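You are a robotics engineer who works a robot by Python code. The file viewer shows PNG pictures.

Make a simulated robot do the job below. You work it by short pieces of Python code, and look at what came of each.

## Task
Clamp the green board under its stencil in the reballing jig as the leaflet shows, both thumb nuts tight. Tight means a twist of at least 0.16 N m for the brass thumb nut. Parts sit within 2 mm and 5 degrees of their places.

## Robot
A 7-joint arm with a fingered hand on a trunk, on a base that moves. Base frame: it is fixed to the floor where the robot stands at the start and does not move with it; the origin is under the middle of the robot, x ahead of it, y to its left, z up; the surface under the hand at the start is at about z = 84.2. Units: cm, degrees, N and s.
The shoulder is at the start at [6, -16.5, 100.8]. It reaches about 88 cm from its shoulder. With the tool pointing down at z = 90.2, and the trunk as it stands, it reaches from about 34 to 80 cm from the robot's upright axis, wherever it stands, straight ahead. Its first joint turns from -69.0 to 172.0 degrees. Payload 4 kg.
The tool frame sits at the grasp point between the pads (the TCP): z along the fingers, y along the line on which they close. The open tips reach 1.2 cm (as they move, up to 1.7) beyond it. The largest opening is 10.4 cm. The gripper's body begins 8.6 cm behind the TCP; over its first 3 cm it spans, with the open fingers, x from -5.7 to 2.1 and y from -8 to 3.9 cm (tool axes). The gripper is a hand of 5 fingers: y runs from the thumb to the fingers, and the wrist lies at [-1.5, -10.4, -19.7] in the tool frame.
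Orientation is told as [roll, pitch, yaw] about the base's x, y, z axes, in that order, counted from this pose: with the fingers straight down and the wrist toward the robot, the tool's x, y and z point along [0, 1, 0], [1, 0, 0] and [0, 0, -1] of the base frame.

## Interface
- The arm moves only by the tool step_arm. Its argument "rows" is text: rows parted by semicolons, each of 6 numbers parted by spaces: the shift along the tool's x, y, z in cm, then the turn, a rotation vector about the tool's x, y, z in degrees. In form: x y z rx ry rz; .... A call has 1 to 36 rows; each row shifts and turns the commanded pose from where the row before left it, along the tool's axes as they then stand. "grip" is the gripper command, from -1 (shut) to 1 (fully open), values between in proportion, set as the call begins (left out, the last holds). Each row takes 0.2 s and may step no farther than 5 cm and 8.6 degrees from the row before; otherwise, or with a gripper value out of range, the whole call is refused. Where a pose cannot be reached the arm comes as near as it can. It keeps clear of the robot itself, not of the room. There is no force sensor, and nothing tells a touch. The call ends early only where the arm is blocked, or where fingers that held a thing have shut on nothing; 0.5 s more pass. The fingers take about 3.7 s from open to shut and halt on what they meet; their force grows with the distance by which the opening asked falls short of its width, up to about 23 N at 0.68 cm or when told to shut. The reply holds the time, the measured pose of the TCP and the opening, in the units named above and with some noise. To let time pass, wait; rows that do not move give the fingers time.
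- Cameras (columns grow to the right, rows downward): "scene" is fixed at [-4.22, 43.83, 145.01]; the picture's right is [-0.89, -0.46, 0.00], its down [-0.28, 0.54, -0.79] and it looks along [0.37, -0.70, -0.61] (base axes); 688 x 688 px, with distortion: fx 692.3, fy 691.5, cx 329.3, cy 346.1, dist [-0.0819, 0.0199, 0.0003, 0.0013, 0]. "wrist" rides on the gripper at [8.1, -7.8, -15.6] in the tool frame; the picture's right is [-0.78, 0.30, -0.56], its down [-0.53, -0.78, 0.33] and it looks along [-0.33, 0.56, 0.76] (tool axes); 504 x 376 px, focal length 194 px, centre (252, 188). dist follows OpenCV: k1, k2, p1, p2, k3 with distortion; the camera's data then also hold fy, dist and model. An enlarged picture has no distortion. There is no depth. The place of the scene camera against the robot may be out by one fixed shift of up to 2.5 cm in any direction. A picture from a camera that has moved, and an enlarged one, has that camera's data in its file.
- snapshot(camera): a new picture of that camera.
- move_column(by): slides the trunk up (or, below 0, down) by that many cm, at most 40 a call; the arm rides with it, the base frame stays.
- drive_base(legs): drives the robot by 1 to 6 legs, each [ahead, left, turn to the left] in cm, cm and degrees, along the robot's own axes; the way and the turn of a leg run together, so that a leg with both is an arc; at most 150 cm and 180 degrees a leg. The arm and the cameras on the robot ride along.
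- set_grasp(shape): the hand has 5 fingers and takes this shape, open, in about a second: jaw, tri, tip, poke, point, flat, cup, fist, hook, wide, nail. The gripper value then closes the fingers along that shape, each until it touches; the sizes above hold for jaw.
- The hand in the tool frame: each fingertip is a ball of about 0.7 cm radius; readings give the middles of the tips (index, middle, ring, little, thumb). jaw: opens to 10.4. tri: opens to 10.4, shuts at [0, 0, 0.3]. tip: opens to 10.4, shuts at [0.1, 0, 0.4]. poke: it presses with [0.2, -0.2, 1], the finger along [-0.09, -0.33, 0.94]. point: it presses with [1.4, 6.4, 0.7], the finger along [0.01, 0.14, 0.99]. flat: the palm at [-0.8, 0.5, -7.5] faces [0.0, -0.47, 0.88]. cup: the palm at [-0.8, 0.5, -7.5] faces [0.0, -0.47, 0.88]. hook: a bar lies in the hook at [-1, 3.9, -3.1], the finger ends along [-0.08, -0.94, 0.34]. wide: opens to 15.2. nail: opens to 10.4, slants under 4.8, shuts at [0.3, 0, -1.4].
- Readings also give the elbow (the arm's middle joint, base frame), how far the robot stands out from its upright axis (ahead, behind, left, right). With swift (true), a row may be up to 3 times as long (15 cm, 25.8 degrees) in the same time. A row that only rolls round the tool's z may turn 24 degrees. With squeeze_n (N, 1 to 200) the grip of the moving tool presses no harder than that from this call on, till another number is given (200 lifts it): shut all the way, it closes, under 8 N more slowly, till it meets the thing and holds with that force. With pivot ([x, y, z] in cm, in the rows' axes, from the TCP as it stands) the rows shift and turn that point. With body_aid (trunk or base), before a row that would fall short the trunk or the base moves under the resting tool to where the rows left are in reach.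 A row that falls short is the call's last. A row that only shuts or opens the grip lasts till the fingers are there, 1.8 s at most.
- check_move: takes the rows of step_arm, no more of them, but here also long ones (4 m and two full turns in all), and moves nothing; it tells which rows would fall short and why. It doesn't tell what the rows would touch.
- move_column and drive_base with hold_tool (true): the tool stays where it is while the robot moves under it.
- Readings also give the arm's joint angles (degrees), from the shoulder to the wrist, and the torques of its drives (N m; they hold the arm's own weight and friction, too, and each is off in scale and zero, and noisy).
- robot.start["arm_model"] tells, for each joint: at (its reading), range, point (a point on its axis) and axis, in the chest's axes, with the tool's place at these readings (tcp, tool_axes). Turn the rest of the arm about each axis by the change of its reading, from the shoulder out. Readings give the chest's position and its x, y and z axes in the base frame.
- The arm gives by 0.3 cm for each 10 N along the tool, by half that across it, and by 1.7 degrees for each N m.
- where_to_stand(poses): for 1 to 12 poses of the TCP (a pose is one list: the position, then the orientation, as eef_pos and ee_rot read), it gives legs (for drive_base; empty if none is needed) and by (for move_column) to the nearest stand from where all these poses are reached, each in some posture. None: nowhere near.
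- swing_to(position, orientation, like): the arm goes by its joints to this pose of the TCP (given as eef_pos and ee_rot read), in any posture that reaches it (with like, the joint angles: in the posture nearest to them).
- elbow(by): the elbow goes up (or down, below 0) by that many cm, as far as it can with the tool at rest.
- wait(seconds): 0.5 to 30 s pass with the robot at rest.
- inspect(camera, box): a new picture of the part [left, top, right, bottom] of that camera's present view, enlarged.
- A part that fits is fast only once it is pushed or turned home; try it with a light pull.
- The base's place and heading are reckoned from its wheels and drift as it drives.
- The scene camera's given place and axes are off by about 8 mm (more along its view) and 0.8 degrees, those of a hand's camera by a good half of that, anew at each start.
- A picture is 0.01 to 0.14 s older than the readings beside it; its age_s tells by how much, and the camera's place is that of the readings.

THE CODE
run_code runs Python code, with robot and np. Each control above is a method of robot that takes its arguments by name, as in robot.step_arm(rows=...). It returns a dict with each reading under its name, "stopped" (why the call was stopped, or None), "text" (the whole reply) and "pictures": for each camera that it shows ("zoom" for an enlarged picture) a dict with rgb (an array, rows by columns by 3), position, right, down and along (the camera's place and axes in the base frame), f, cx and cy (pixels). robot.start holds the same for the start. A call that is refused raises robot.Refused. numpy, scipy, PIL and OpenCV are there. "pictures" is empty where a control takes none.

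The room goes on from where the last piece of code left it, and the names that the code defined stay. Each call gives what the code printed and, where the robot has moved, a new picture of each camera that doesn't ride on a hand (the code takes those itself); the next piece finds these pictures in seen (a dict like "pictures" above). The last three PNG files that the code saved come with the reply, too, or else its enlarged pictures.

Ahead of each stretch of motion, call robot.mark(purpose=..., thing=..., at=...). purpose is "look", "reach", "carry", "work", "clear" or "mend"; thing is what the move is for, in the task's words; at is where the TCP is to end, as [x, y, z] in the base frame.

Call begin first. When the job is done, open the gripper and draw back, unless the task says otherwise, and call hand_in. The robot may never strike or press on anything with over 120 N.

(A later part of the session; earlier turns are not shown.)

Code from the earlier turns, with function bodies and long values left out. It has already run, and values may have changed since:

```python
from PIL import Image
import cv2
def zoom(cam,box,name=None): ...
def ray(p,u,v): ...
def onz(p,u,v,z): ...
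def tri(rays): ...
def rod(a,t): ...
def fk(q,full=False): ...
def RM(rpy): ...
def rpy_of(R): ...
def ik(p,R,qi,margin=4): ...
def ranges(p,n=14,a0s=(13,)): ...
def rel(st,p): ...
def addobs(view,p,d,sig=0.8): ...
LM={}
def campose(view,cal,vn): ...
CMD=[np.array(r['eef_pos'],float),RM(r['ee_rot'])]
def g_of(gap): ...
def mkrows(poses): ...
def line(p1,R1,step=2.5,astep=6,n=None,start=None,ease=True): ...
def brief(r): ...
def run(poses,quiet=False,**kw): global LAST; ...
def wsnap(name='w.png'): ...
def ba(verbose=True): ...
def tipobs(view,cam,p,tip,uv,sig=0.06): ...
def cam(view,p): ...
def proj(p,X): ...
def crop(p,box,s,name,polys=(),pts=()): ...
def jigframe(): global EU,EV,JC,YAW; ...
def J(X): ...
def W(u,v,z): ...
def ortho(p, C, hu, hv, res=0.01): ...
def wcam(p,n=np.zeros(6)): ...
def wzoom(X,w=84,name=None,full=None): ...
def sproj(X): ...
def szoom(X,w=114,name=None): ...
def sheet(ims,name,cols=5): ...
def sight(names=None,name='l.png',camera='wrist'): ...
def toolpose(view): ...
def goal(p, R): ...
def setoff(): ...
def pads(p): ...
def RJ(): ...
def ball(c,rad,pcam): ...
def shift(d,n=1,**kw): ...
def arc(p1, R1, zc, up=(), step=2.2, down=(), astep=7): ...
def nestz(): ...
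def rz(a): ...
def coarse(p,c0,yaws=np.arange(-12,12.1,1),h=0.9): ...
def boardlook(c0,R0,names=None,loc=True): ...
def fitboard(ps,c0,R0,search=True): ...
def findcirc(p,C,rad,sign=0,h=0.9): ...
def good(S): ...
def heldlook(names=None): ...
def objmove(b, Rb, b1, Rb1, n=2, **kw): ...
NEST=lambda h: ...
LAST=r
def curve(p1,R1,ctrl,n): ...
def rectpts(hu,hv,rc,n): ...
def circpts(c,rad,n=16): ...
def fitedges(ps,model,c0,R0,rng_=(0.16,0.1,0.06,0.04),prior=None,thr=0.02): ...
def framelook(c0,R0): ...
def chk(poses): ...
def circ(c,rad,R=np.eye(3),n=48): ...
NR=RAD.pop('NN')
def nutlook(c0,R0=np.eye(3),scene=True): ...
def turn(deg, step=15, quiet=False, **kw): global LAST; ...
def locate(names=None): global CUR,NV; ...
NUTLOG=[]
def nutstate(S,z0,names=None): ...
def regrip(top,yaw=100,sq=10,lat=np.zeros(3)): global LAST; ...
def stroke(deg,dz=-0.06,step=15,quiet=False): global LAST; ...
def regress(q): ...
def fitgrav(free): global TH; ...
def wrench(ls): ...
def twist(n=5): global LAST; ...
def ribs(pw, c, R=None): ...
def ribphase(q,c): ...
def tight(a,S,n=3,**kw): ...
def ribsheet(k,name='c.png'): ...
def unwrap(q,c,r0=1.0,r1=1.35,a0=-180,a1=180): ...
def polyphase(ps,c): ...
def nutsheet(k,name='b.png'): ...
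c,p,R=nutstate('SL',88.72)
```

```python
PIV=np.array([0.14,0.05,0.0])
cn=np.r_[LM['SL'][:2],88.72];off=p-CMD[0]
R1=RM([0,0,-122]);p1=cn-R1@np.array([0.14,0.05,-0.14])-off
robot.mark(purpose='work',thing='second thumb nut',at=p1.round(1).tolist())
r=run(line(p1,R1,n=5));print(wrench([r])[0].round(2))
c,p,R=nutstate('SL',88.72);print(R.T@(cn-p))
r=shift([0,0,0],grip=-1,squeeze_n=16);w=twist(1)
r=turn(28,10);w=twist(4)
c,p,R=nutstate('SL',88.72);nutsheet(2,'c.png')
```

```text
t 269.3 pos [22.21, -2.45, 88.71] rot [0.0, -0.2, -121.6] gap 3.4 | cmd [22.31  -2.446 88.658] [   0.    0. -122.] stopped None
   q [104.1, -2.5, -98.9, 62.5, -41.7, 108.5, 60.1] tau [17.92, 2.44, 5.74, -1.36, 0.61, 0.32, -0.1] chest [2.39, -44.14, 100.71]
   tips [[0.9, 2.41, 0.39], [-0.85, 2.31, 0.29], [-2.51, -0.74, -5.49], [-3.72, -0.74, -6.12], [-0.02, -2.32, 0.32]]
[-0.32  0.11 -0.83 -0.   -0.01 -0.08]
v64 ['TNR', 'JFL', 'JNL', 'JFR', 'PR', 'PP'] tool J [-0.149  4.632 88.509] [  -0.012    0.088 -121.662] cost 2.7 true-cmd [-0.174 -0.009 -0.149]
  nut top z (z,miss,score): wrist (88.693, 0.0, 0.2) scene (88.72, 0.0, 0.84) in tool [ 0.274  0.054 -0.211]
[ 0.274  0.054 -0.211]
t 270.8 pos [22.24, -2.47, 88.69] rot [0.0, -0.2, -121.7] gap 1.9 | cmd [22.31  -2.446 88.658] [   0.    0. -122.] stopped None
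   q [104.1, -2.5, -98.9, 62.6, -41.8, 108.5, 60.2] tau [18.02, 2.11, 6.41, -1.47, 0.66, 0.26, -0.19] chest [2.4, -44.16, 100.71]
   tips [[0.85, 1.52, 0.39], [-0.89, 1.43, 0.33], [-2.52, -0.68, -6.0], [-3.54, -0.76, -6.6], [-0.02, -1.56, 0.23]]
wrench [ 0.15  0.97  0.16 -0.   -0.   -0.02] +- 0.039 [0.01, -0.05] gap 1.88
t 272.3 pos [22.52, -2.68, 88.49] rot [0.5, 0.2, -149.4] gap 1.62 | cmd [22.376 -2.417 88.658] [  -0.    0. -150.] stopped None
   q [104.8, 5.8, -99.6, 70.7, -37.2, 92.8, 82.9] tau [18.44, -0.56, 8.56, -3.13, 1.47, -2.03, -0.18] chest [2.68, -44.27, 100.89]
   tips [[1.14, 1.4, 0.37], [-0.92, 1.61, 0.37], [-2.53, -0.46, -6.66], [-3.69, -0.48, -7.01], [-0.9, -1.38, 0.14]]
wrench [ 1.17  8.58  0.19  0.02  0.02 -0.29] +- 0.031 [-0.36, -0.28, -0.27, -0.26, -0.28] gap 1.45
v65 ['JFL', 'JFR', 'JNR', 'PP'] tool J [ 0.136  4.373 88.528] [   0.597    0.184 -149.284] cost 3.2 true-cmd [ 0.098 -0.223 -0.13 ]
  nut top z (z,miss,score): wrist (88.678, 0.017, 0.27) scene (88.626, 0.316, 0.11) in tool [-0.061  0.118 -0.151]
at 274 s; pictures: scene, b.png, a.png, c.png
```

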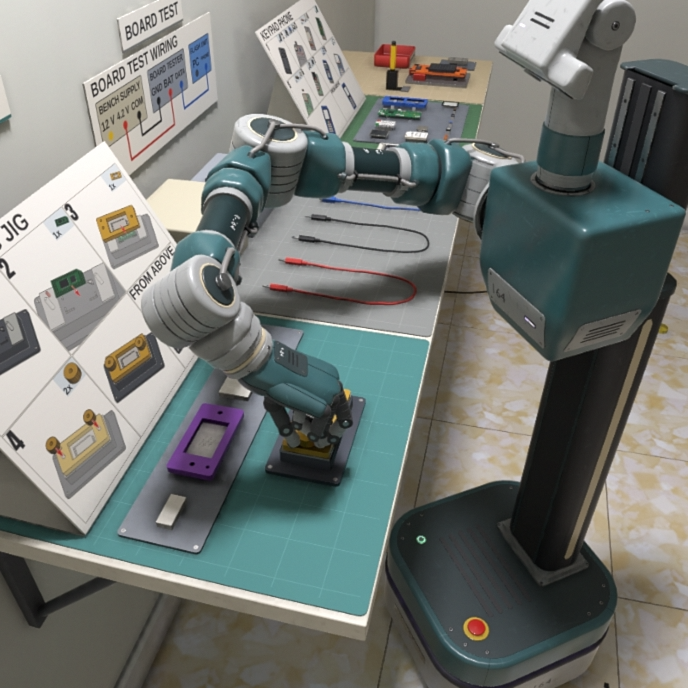

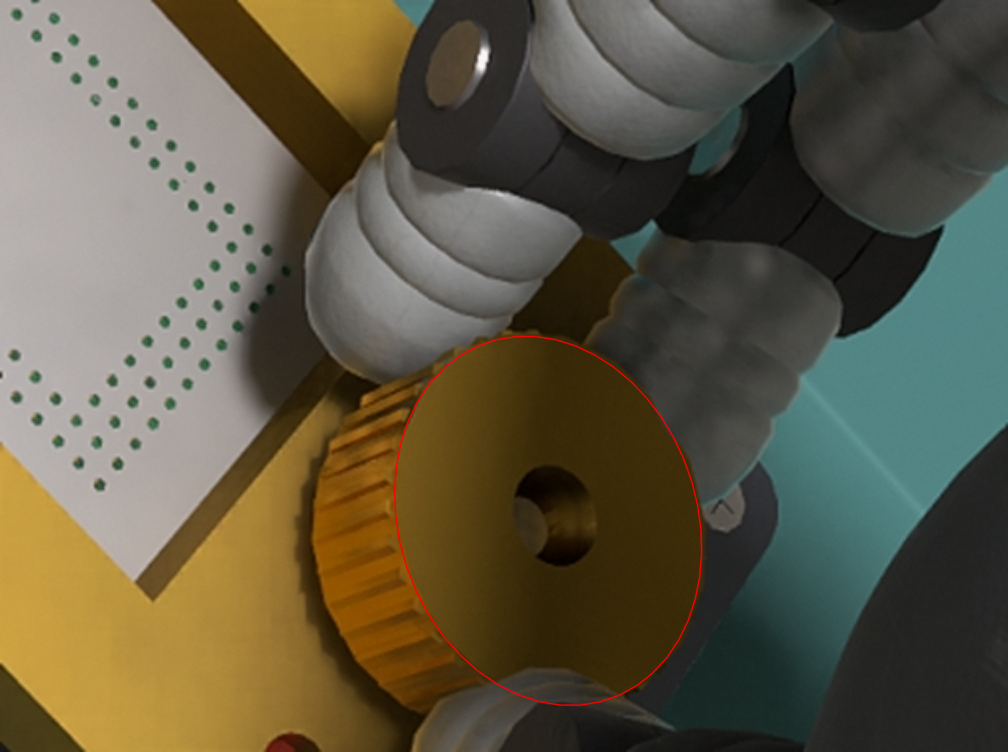

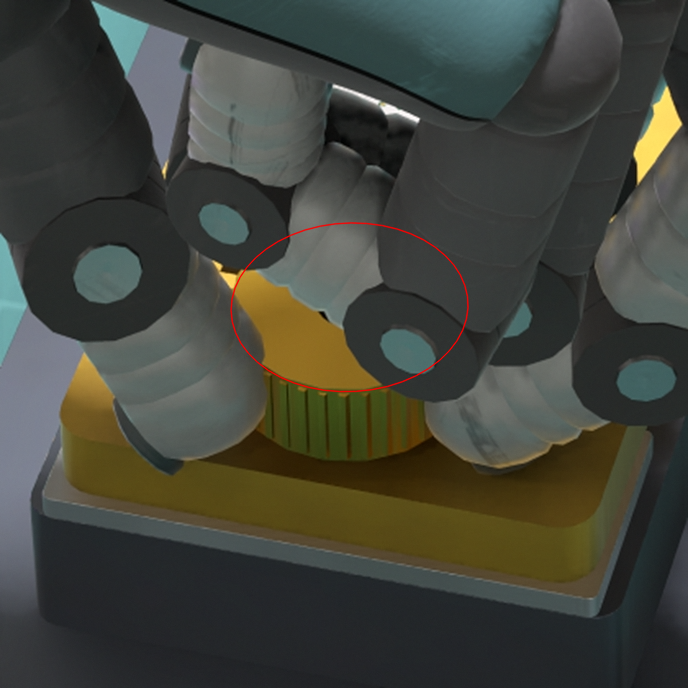

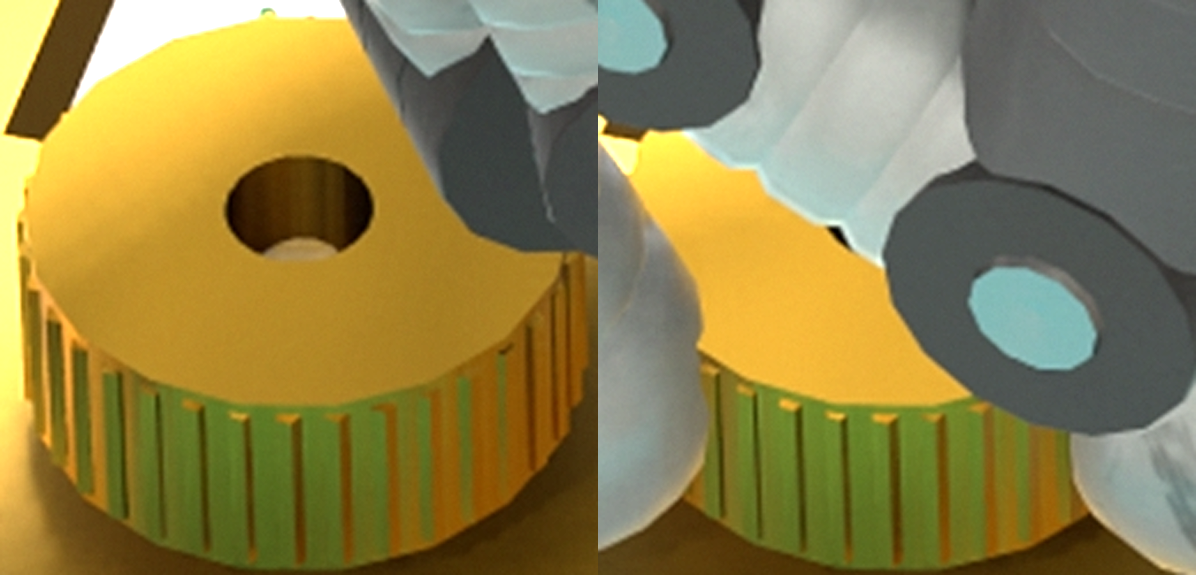

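```python
r=shift([0,0,0],grip=g_of(3.3),squeeze_n=200,quiet=True)
c,p,R=nutstate('SL',88.72);off=p-CMD[0]
R1=RM([0,0,-176]);p1=cn-R1@np.array([0.14,0.05,-0.12])-off
robot.mark(purpose='work',thing='second thumb nut',at=p1.round(1).tolist())
r=run(line(p1,R1,n=5));print(wrench([r])[0].round(2))
c,p,R=nutstate('SL',88.72);print(R.T@(cn-p))
r=shift([0,0,0],grip=-1,squeeze_n=16);w=twist(1)
r=turn(26,10);w=twist(4)
c,p,R=nutstate('SL',88.72);nutsheet(4,'c.png')
```

```text
v66 ['JFL', 'JNL', 'JFR', 'JNR', 'PP'] tool J [-0.121  4.65  88.59 ] [   0.014    0.27  -149.84 ] cost 6.2 true-cmd [-0.217 -0.015 -0.068]
  nut top z (z,miss,score): wrist (88.702, 0.004, 0.22) scene (89.173, 0.391, 0.15) in tool [ 0.277 -0.05  -0.111]
clock: 276.5
eef_pos: [22.31, -2.3, 88.66]
ee_rot: [0.0, 0.0, -154.5]
finger_gap: 3.25
shape: tri
fingertips: [[0.94, 2.44, 0.41], [-0.83, 2.22, 0.4], [-2.55, -0.68, -5.63], [-3.68, -0.77, -6.24], [0.01, -2.67, 0.31]]
joint angles: [105.0, 7.5, -99.6, 72.5, -36.6, 89.2, 86.7]
joint torques: [17.12, 1.41, 5.77, -1.52, 0.69, 0.03, -0.22]
elbow: [41.53, -26.73, 109.33]
joints allow a turn about the tool's z of: [110.0, -270.0]
trunk travel left (down, up): [-50.4, 40.6]
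robot x, y, heading: [1.89, -44.65, 50.2]
stands out: [61.5, 24.0, 24.0, 26.1]
chest position: [2.54, -44.28, 100.92]
chest axes: [[0.6434, 0.7655, -0.0026], [-0.7655, 0.6434, 0.0011], [0.0025, 0.0013, 1.0]]
stopped in row 2: the held thing left the tool; the commanded pose is now the measured one
t 276.5 pos [22.31, -2.3, 88.66] rot [0.0, 0.0, -154.5] gap 3.25 | cmd [22.31 -2.3  88.66] [   0.     0.  -154.5] stopped stopped in row 2: the held thing left the tool; the commanded pose is now the measured one
   q [105.0, 7.5, -99.6, 72.5, -36.6, 89.2, 86.7] tau [17.12, 1.41, 5.77, -1.52, 0.69, 0.03, -0.22] chest [2.54, -44.28, 100.92]
   tips [[0.94, 2.44, 0.41], [-0.83, 2.22, 0.4], [-2.55, -0.68, -5.63], [-3.68, -0.77, -6.24], [0.01, -2.67, 0.31]]
[-0.41  0.33 -2.46  0.01  0.01  0.04]
v67 ['JFL', 'JNL', 'JFR', 'JNR', 'PP'] tool J [ 0.008  4.612 88.578] [   0.071    0.196 -154.267] cost 16.4 true-cmd [-0.016 -0.137 -0.082]
  nut top z (z,miss,score): wrist (88.69, 0.003, 0.22) scene (88.1, 0.348, 0.08) in tool [ 0.208  0.048 -0.112]
[ 0.208  0.048 -0.142]
t 278.2 pos [22.24, -2.32, 88.56] rot [0.2, -0.2, -154.6] gap 1.68 | cmd [22.31 -2.3  88.66] [   0.     0.  -154.5] stopped None
   q [105.0, 7.4, -99.6, 72.3, -36.5, 89.3, 86.7] tau [17.88, 2.64, 6.2, -2.36, 0.09, 0.17, -0.15] chest [2.49, -44.25, 100.91]
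   tips [[0.94, 1.51, 0.4], [-0.87, 1.08, 0.22], [-2.45, -0.68, -6.07], [-3.54, -0.75, -6.6], [0.11, -1.62, 0.24]]
wrench [ 2.75 -1.78 -0.76 -0.   -0.   -0.  ] +- 0.039 [-0.03, 0.03] gap 1.63
t 280.0 pos [22.39, -2.49, 88.63] rot [0.3, -0.2, 179.9] gap 1.49 | cmd [22.376 -2.308 88.66 ] [  0.    0.  179.5] stopped None
   q [108.0, 15.4, -102.4, 83.8, -36.7, 70.5, 108.0] tau [17.2, 2.73, 6.03, -2.45, 0.1, 0.07, -0.03] chest [2.51, -44.26, 100.91]
   tips [[0.96, 1.19, 0.41], [-0.92, 1.22, 0.38], [-2.55, -0.42, -6.46], [-3.76, -0.54, -7.02], [-0.38, -1.67, 0.22]]
wrench [-0.9  -3.71 -1.25 -0.01 -0.01 -0.17] +- 0.033 [-0.19, -0.15, -0.14, -0.17, -0.21] gap 1.44
v68 ['JFL', 'JNR', 'PL', 'PP'] tool J [ 0.021  4.747 88.61 ] [  0.094   0.097 179.889] cost 4.3 true-cmd [-0.103  0.005 -0.05 ]
  nut top z (z,miss,score): wrist (88.701, 0.003, 0.48) scene (88.423, 0.587, 0.08) in tool [ 0.342 -0.068 -0.09 ]
at 282 s; pictures: scene, b.png, a.png, c.png
```

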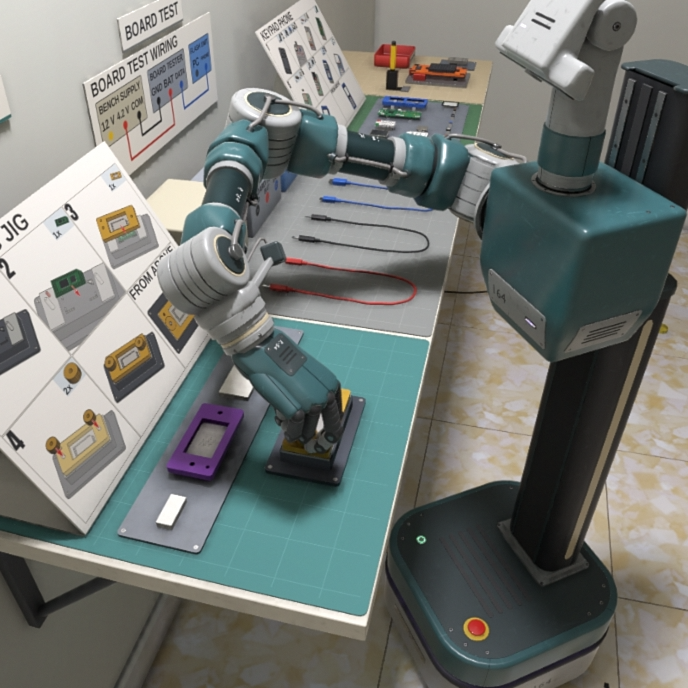

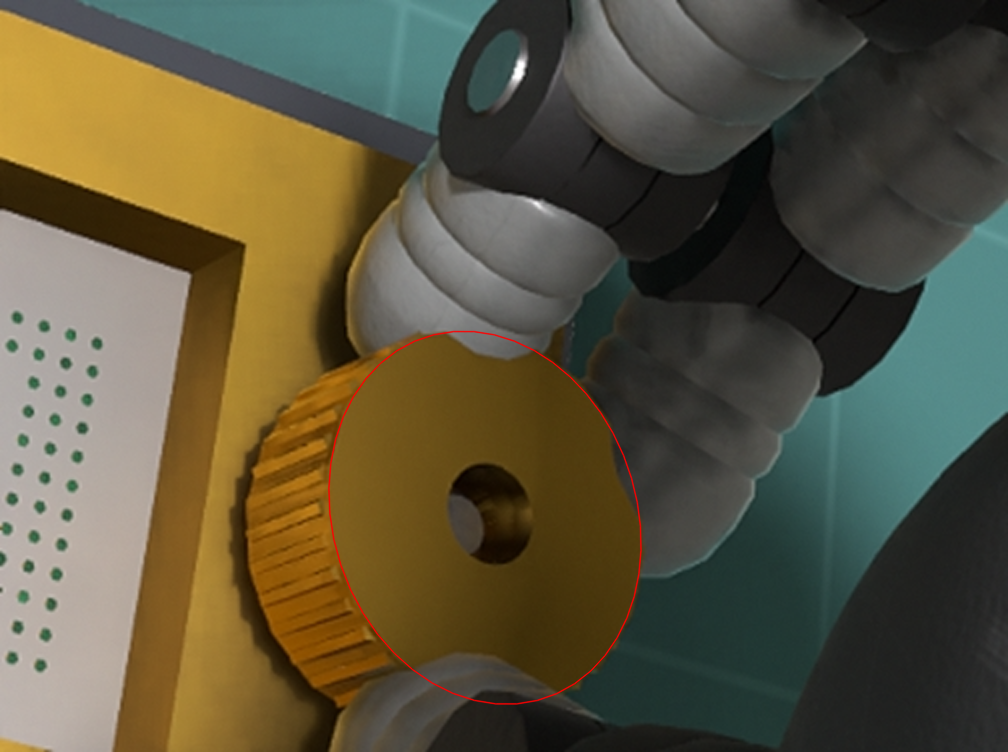

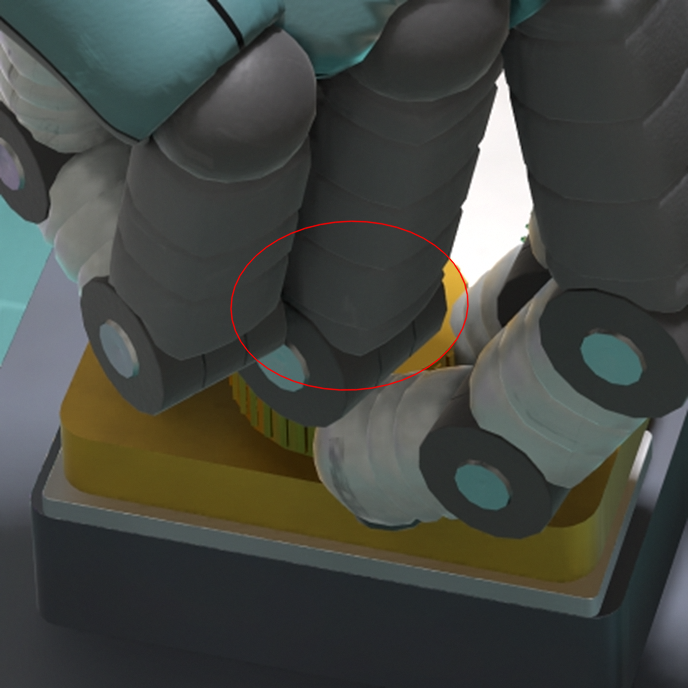

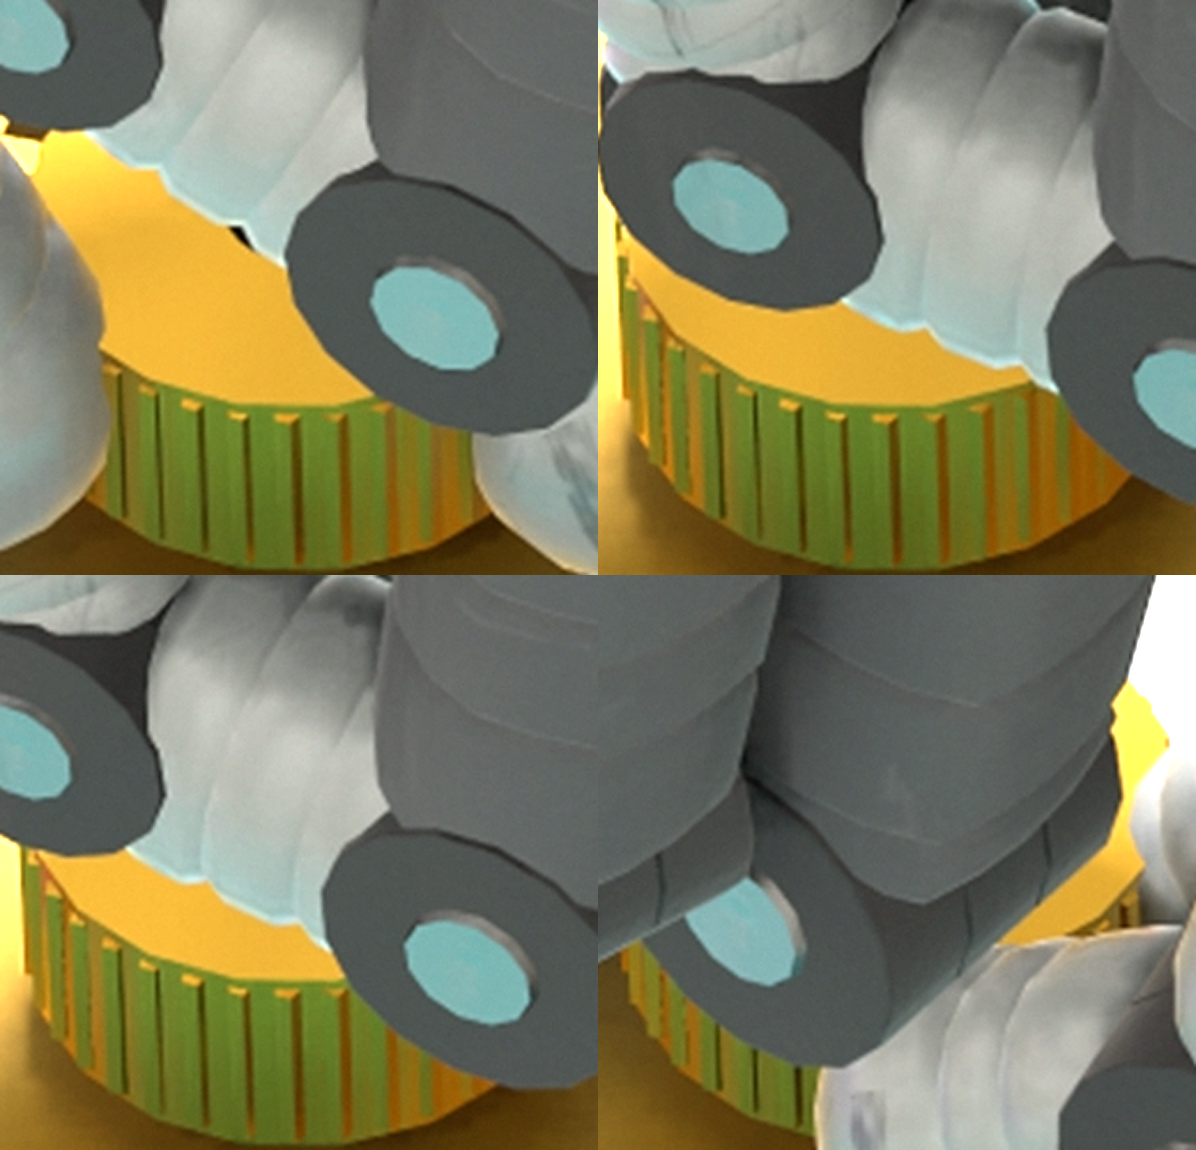

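```python
rows=[]
for c,p_,R_,pw,ps in NUTLOG[-9:]:
    c=np.r_[c[:2],88.70]
    X,s,_=findcirc(pw,c,*NR)
    im=unwrap(pw,X if np.linalg.norm(X-c)<.06 else c,1.1,1.3,-180,180);rows.append(im)
Image.fromarray(np.vstack(rows)).save('a.png')
rows=[]
for c,p_,R_,pw,ps in NUTLOG[-9:]:
    an=np.arange(40,200,.2);c=np.r_[c[:2],88.72]
    X=c+1.205*np.c_[np.cos(np.radians(an)),np.sin(np.radians(an)),0*an][None]-np.linspace(.5,1.15,65)[:,None,None]*np.array([0,0,1.])
    uv=proj(ps,X.reshape(-1,3)).reshape(65,-1,2).astype(np.float32)-.5
    im=np.clip(cv2.remap(ps['rgb'],uv[...,0],uv[...,1],cv2.INTER_CUBIC)*1.8,0,255).astype(np.uint8);im[:5,::50]=255;rows.append(im)
Image.fromarray(cv2.resize(np.vstack(rows),None,fx=1.5,fy=1.5,interpolation=cv2.INTER_CUBIC)).save('b.png')
```

```text
at 282 s; pictures: a.png, b.png
```

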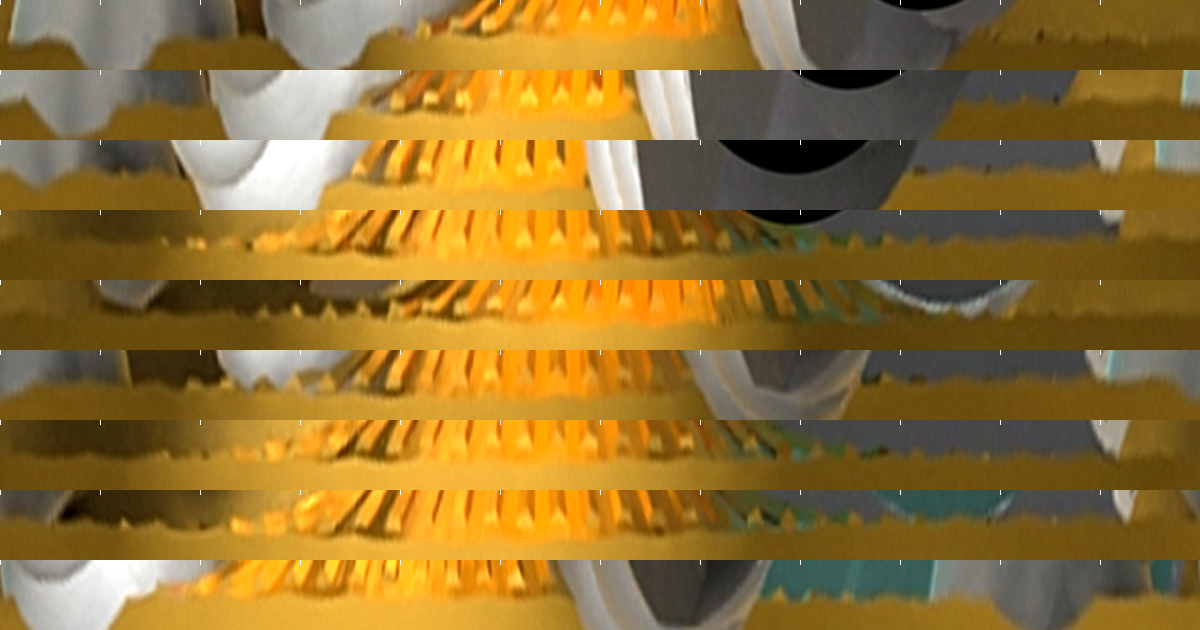

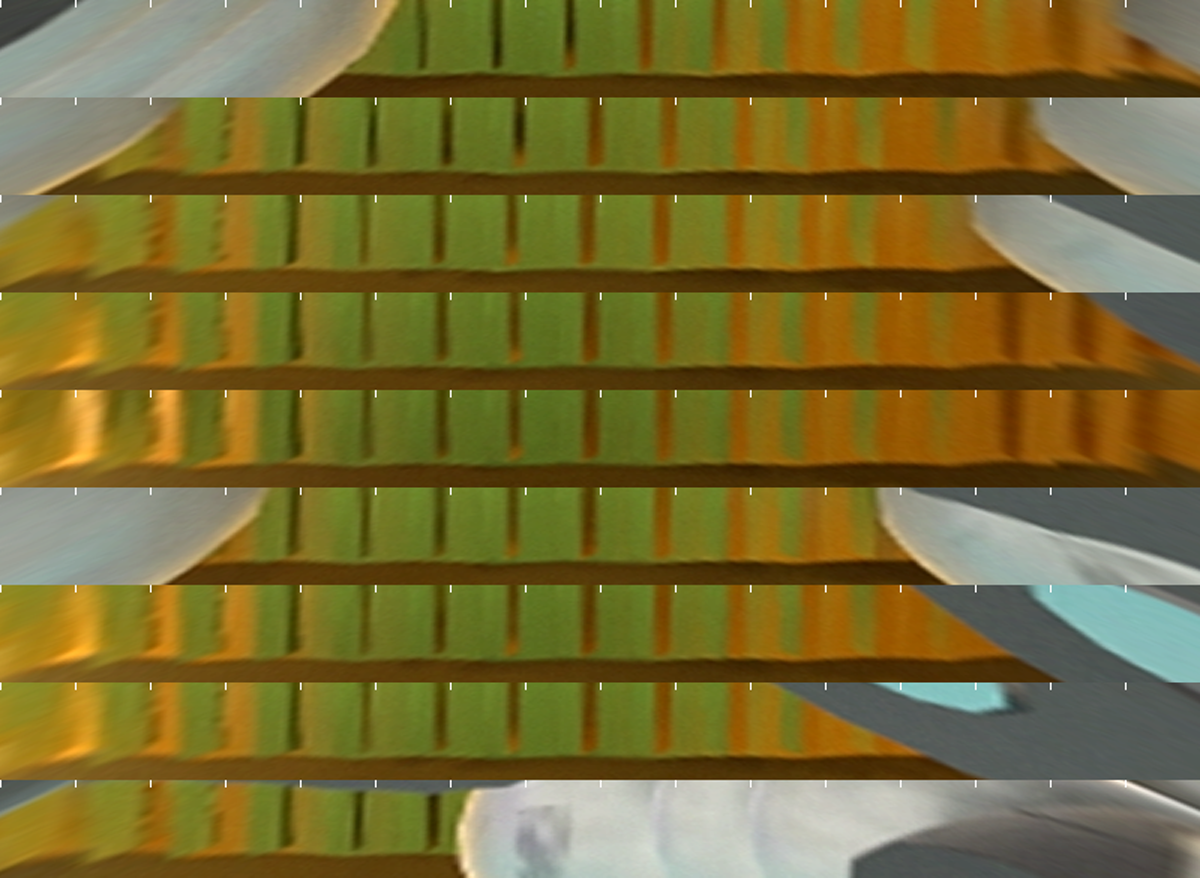

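```python
robot.mark(purpose='work',thing='second thumb nut',at=CMD[0].round(1).tolist())
d=CMD[1]@np.array([0.12,0,-0.04])
r=run([(CMD[0]+d,CMD[1]@rz(3))],grip=-1,squeeze_n=23);print(wrench([r])[0].round(2))
r=turn(26,13);w=twist(5);print('F in tool',CMD[1].T@w[:3])
c,p,R=nutstate('SL',88.72)
def sideunwrap(k,name='c.png'):
    rows=[]
    for c,p_,R_,pw,ps in NUTLOG[-k:]:
        an=np.arange(40,200,.2);c=np.r_[c[:2],88.72]
        X=c+1.205*np.c_[np.cos(np.radians(an)),np.sin(np.radians(an)),0*an][None]-np.linspace(.5,1.15,65)[:,None,None]*np.array([0,0,1.])
        uv=proj(ps,X.reshape(-1,3)).reshape(65,-1,2).astype(np.float32)-.5
        im=np.clip(cv2.remap(ps['rgb'],uv[...,0],uv[...,1],cv2.INTER_CUBIC)*1.8,0,255).astype(np.uint8);im[:5,::50]=255;rows.append(im)
    Image.fromarray(cv2.resize(np.vstack(rows),None,fx=1.5,fy=2.5,interpolation=cv2.INTER_CUBIC)).save(name)
sideunwrap(3)
```

```text
t 282.7 pos [22.35, -2.07, 88.67] rot [0.0, -0.5, 176.8] gap 1.28 | cmd [22.375 -2.428 88.7  ] [  0.    0.  176.5] stopped None
   q [108.6, 16.3, -102.8, 85.2, -37.0, 68.1, 110.4] tau [16.67, 1.85, 6.21, 0.05, 1.16, 1.44, 0.32] chest [2.57, -44.14, 100.88]
   tips [[0.88, 1.39, 0.43], [-1.02, 0.74, 0.26], [-2.55, -0.42, -6.46], [-3.76, -0.54, -7.02], [-0.1, -1.52, 0.2]]
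[-5.84 -6.12 -0.13 -0.   -0.01 -0.25]
t 283.5 pos [22.54, -2.05, 88.71] rot [-0.2, -0.3, 150.8] gap 1.28 | cmd [22.429 -2.468 88.7  ] [  0.    0.  150.5] stopped None
   q [116.2, 21.2, -110.3, 97.0, -41.4, 47.7, 135.9] tau [15.77, 1.07, 6.65, 1.96, 1.8, 1.66, 0.42] chest [2.47, -44.03, 100.81]
   tips [[0.79, 1.35, 0.42], [-0.86, 0.75, 0.21], [-2.55, -0.42, -6.46], [-3.76, -0.54, -7.02], [-0.35, -1.41, 0.13]]
wrench [-14.44  -6.12   1.12   0.01  -0.02  -0.15] +- 0.034 [-0.25, -0.2, -0.14, -0.17, -0.14, 0.05] gap 1.01
F in tool [12.439  9.549 -1.115]
v69 ['JNL', 'JFR', 'JNR', 'PL', 'PR', 'PP'] tool J [ 0.639  5.253 88.616] [ -0.571  -0.349 150.085] cost 2.9 true-cmd [ 0.323  0.804 -0.084]
  nut top z (z,miss,score): wrist (88.706, 0.001, 0.52) scene (88.696, 0.521, 0.01) in tool [ 1.056 -0.133 -0.101]
at 286 s; pictures: scene, b.png, a.png, c.png
```

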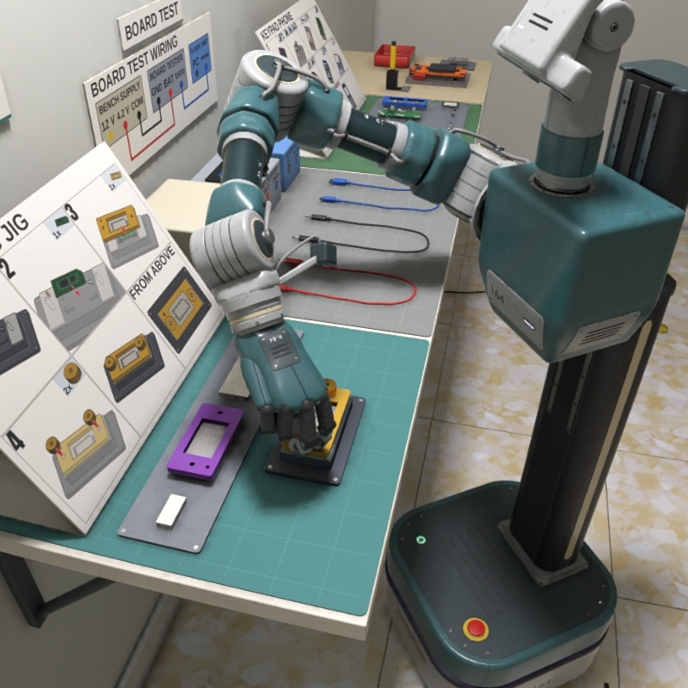

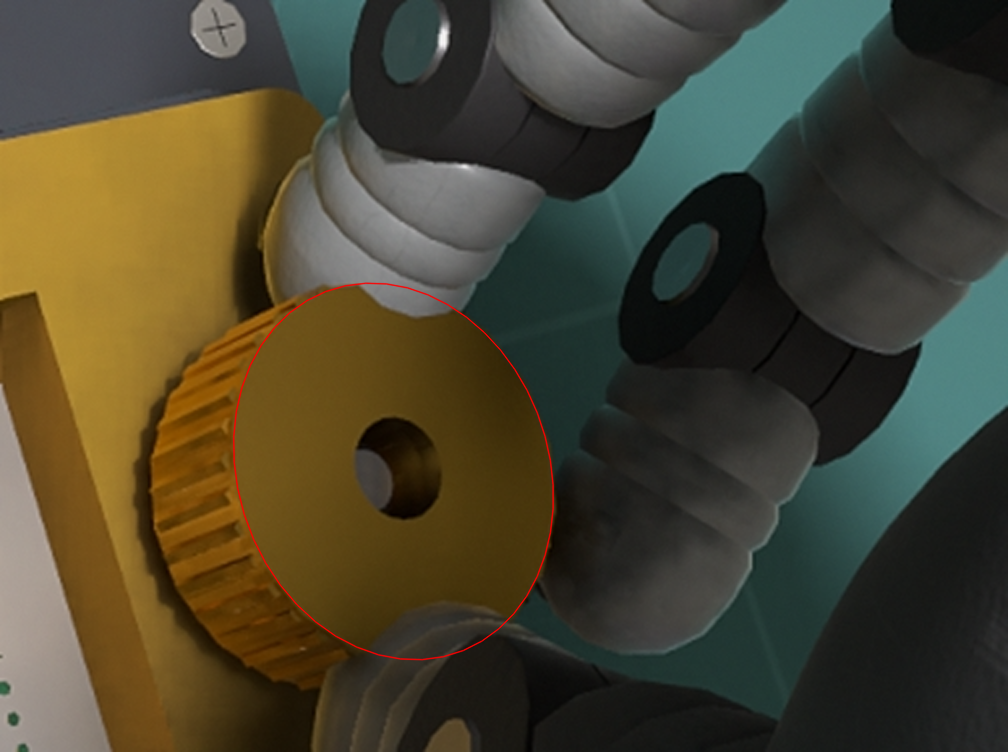

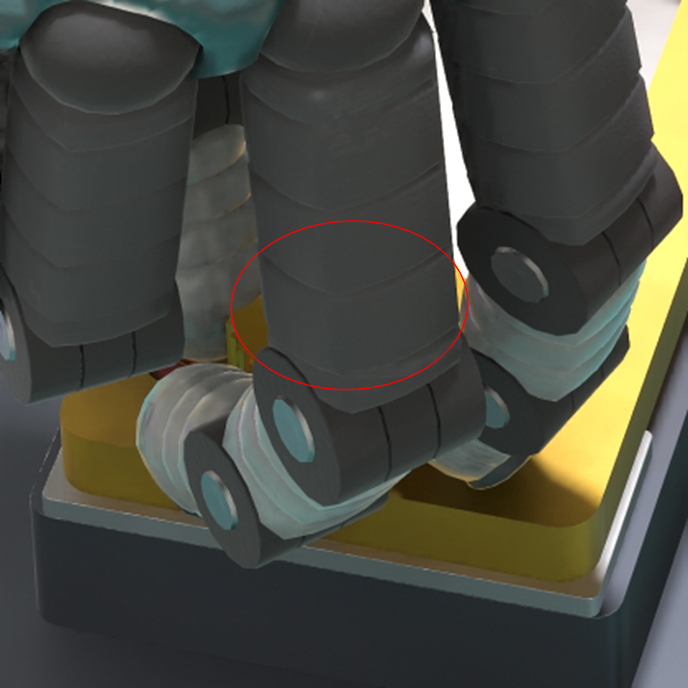

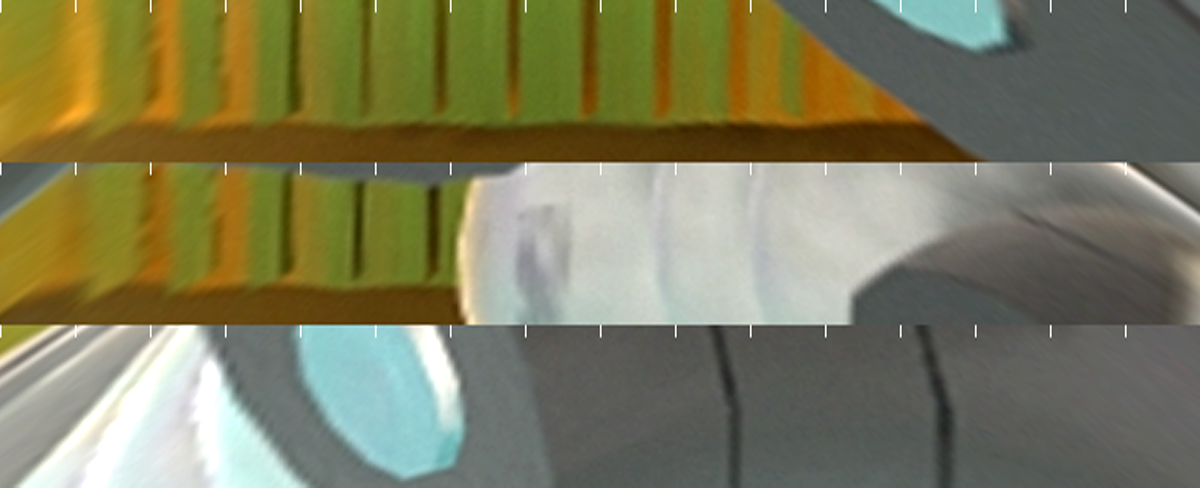

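```python
robot.mark(purpose='clear',thing='second thumb nut',at=CMD[0].round(1).tolist())
r=shift([0,0,0.08],grip=g_of(3.9),squeeze_n=200);w=twist(2)
c,p,R=nutstate('SL',88.72)
rows=[]
for c,p_,R_,pw,ps in NUTLOG[-4:]:
    c=np.r_[c[:2],88.70]
    X,s,_=findcirc(pw,c,*NR);c=X if np.linalg.norm(X-c)<.06 else c
    an=np.arange(-130,10,.2)
    X=c+1.205*np.c_[np.cos(np.radians(an)),np.sin(np.radians(an)),0*an][None]-np.linspace(-.15,1.15,80)[:,None,None]*np.array([0,0,1.])
    uv=proj(pw,X.reshape(-1,3)).reshape(80,-1,2).astype(np.float32)-.5
    im=np.clip(cv2.remap(pw['rgb'],uv[...,0],uv[...,1],cv2.INTER_CUBIC)*1.3,0,255).astype(np.uint8);im[:4,::50]=255;rows.append(im)
Image.fromarray(cv2.resize(np.vstack(rows),None,fx=1.7,fy=2.5,interpolation=cv2.INTER_CUBIC)).save('c.png')
```

```text
t 287.7 pos [22.36, -2.52, 88.67] rot [0.0, -0.1, 150.4] gap 4.04 | cmd [22.429 -2.468 88.78 ] [  0.    0.  150.5] stopped None
   q [116.6, 21.2, -110.6, 97.6, -41.4, 47.5, 136.6] tau [16.13, 1.06, 7.57, -2.91, 0.5, -0.48, -0.16] chest [2.53, -44.28, 100.86]
   tips [[0.88, 2.68, 0.4], [-0.76, 2.66, 0.37], [-2.46, -0.6, -5.73], [-3.67, -0.79, -6.3], [0.02, -2.82, 0.28]]
wrench [-0.23 -0.19  0.64 -0.   -0.01  0.02] +- 0.039 [0.02, 0.02, 0.04] gap 4.02
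v70 ['JNL', 'JFR', 'JNR', 'PL', 'PR', 'PP'] tool J [ 0.079  4.528 88.697] [  0.011   0.111 150.47 ] cost 5.5 true-cmd [-0.047 -0.034 -0.083]
  nut top z (z,miss,score): wrist (88.707, 0.0, 0.73) scene (88.732, 0.007, 0.91) in tool [ 0.146 -0.035 -0.035]
at 289 s; pictures: scene, b.png, a.png, c.png
```

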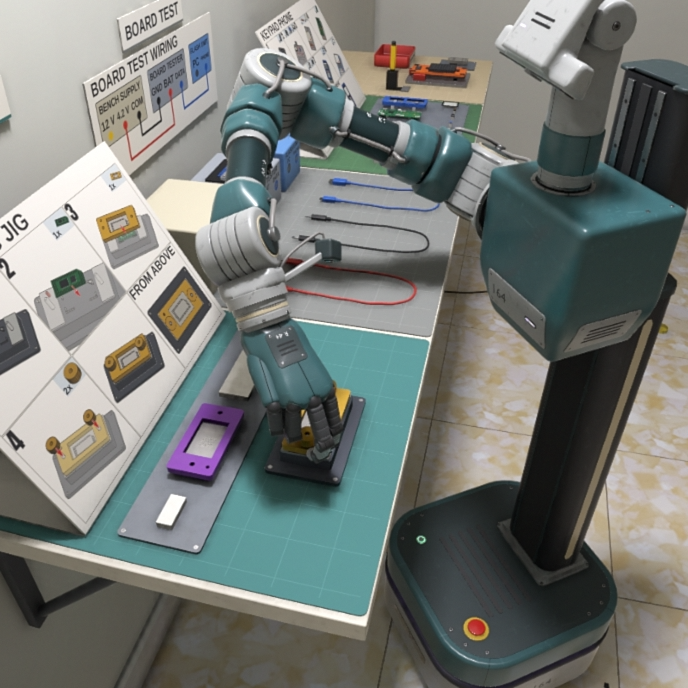

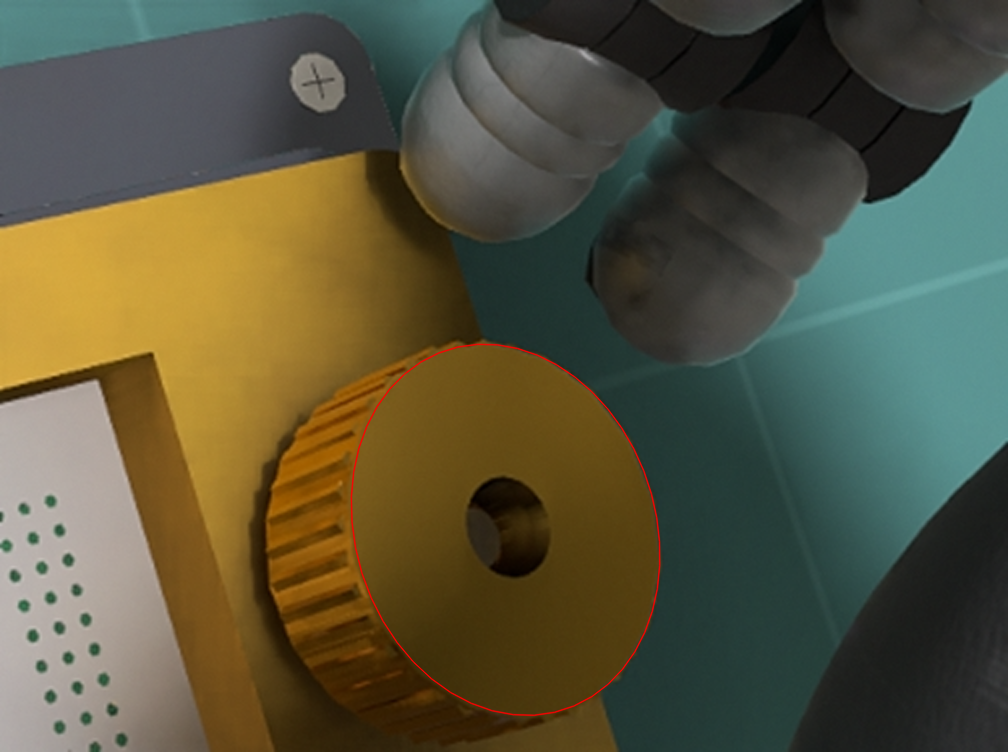

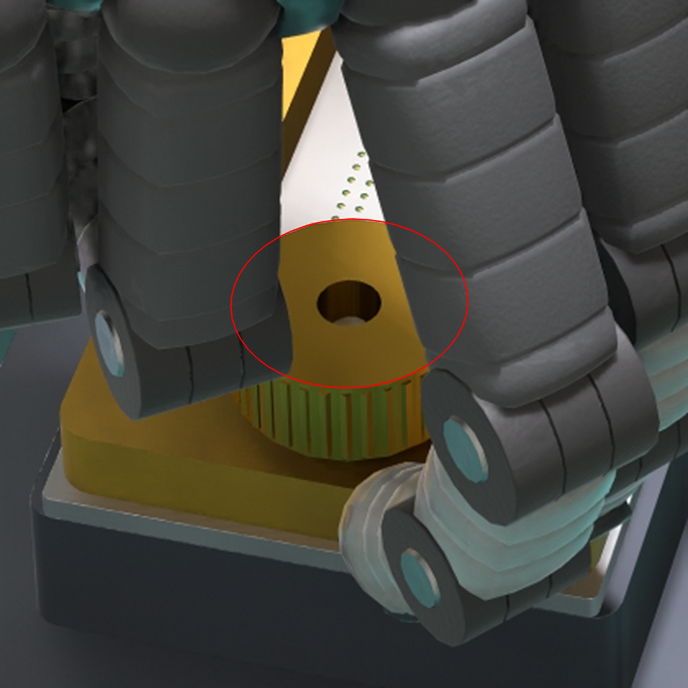

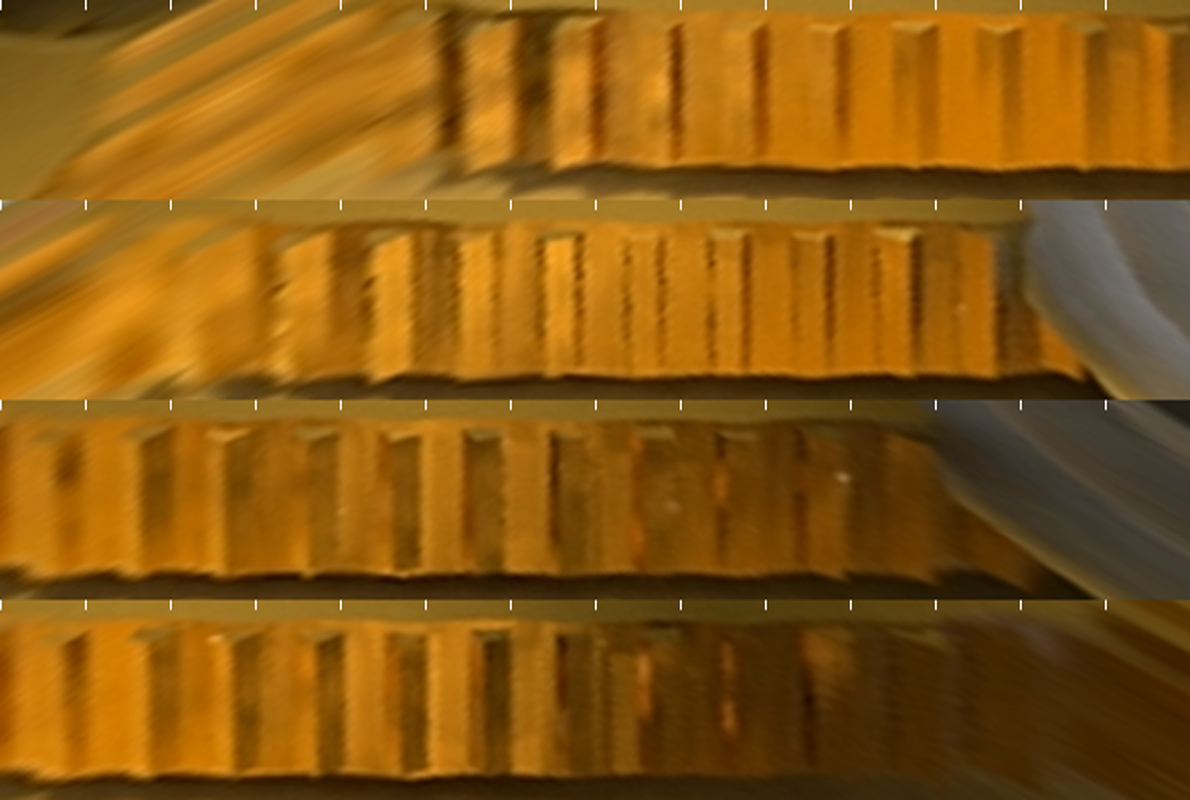

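```python
sideunwrap(8)
print(LAST['text'])
print(robot.check_move(rows='; '.join(['0 0 0 0 0 10']*7))['text'])
```

```text
clock: 288.7
eef_pos: [22.38, -2.51, 88.69]
ee_rot: [0.0, -0.1, 150.4]
finger_gap: 4.02
shape: tri
fingertips: [[0.88, 2.68, 0.4], [-0.76, 2.66, 0.37], [-2.47, -0.74, -5.44], [-3.64, -0.88, -6.19], [0.02, -2.82, 0.28]]
joint angles: [116.6, 21.2, -110.6, 97.6, -41.4, 47.5, 136.6]
joint torques: [15.87, 0.89, 7.68, -2.68, 0.47, -0.5, -0.17]
elbow: [45.68, -35.18, 114.62]
trunk travel left (down, up): [-50.4, 40.6]
robot x, y, heading: [1.89, -44.64, 50.2]
stands out: [54.0, 24.0, 24.0, 34.2]
chest position: [2.55, -44.26, 100.86]
chest axes: [[0.6434, 0.7655, -0.0028], [-0.7655, 0.6434, 0.0014], [0.0029, 0.0012, 1.0]]
would fall short: row 7 (row 7: joint 3, 7 at its end (1 is at the shoulder); short by 0.2 cm and 11.0 degrees; another posture of the arm reaches the last pose; with body_aid the robot looks for a place from which the rows are in reach)
fingertips at the last pose, as now bent (base frame): [[22.0, 0.3, 88.4], [23.7, 0.0, 88.4], [24.8, -3.6, 94.3], [26.0, -4.0, 95.0], [22.0, -5.3, 88.5]]
at 289 s; pictures: scene, c.png
```

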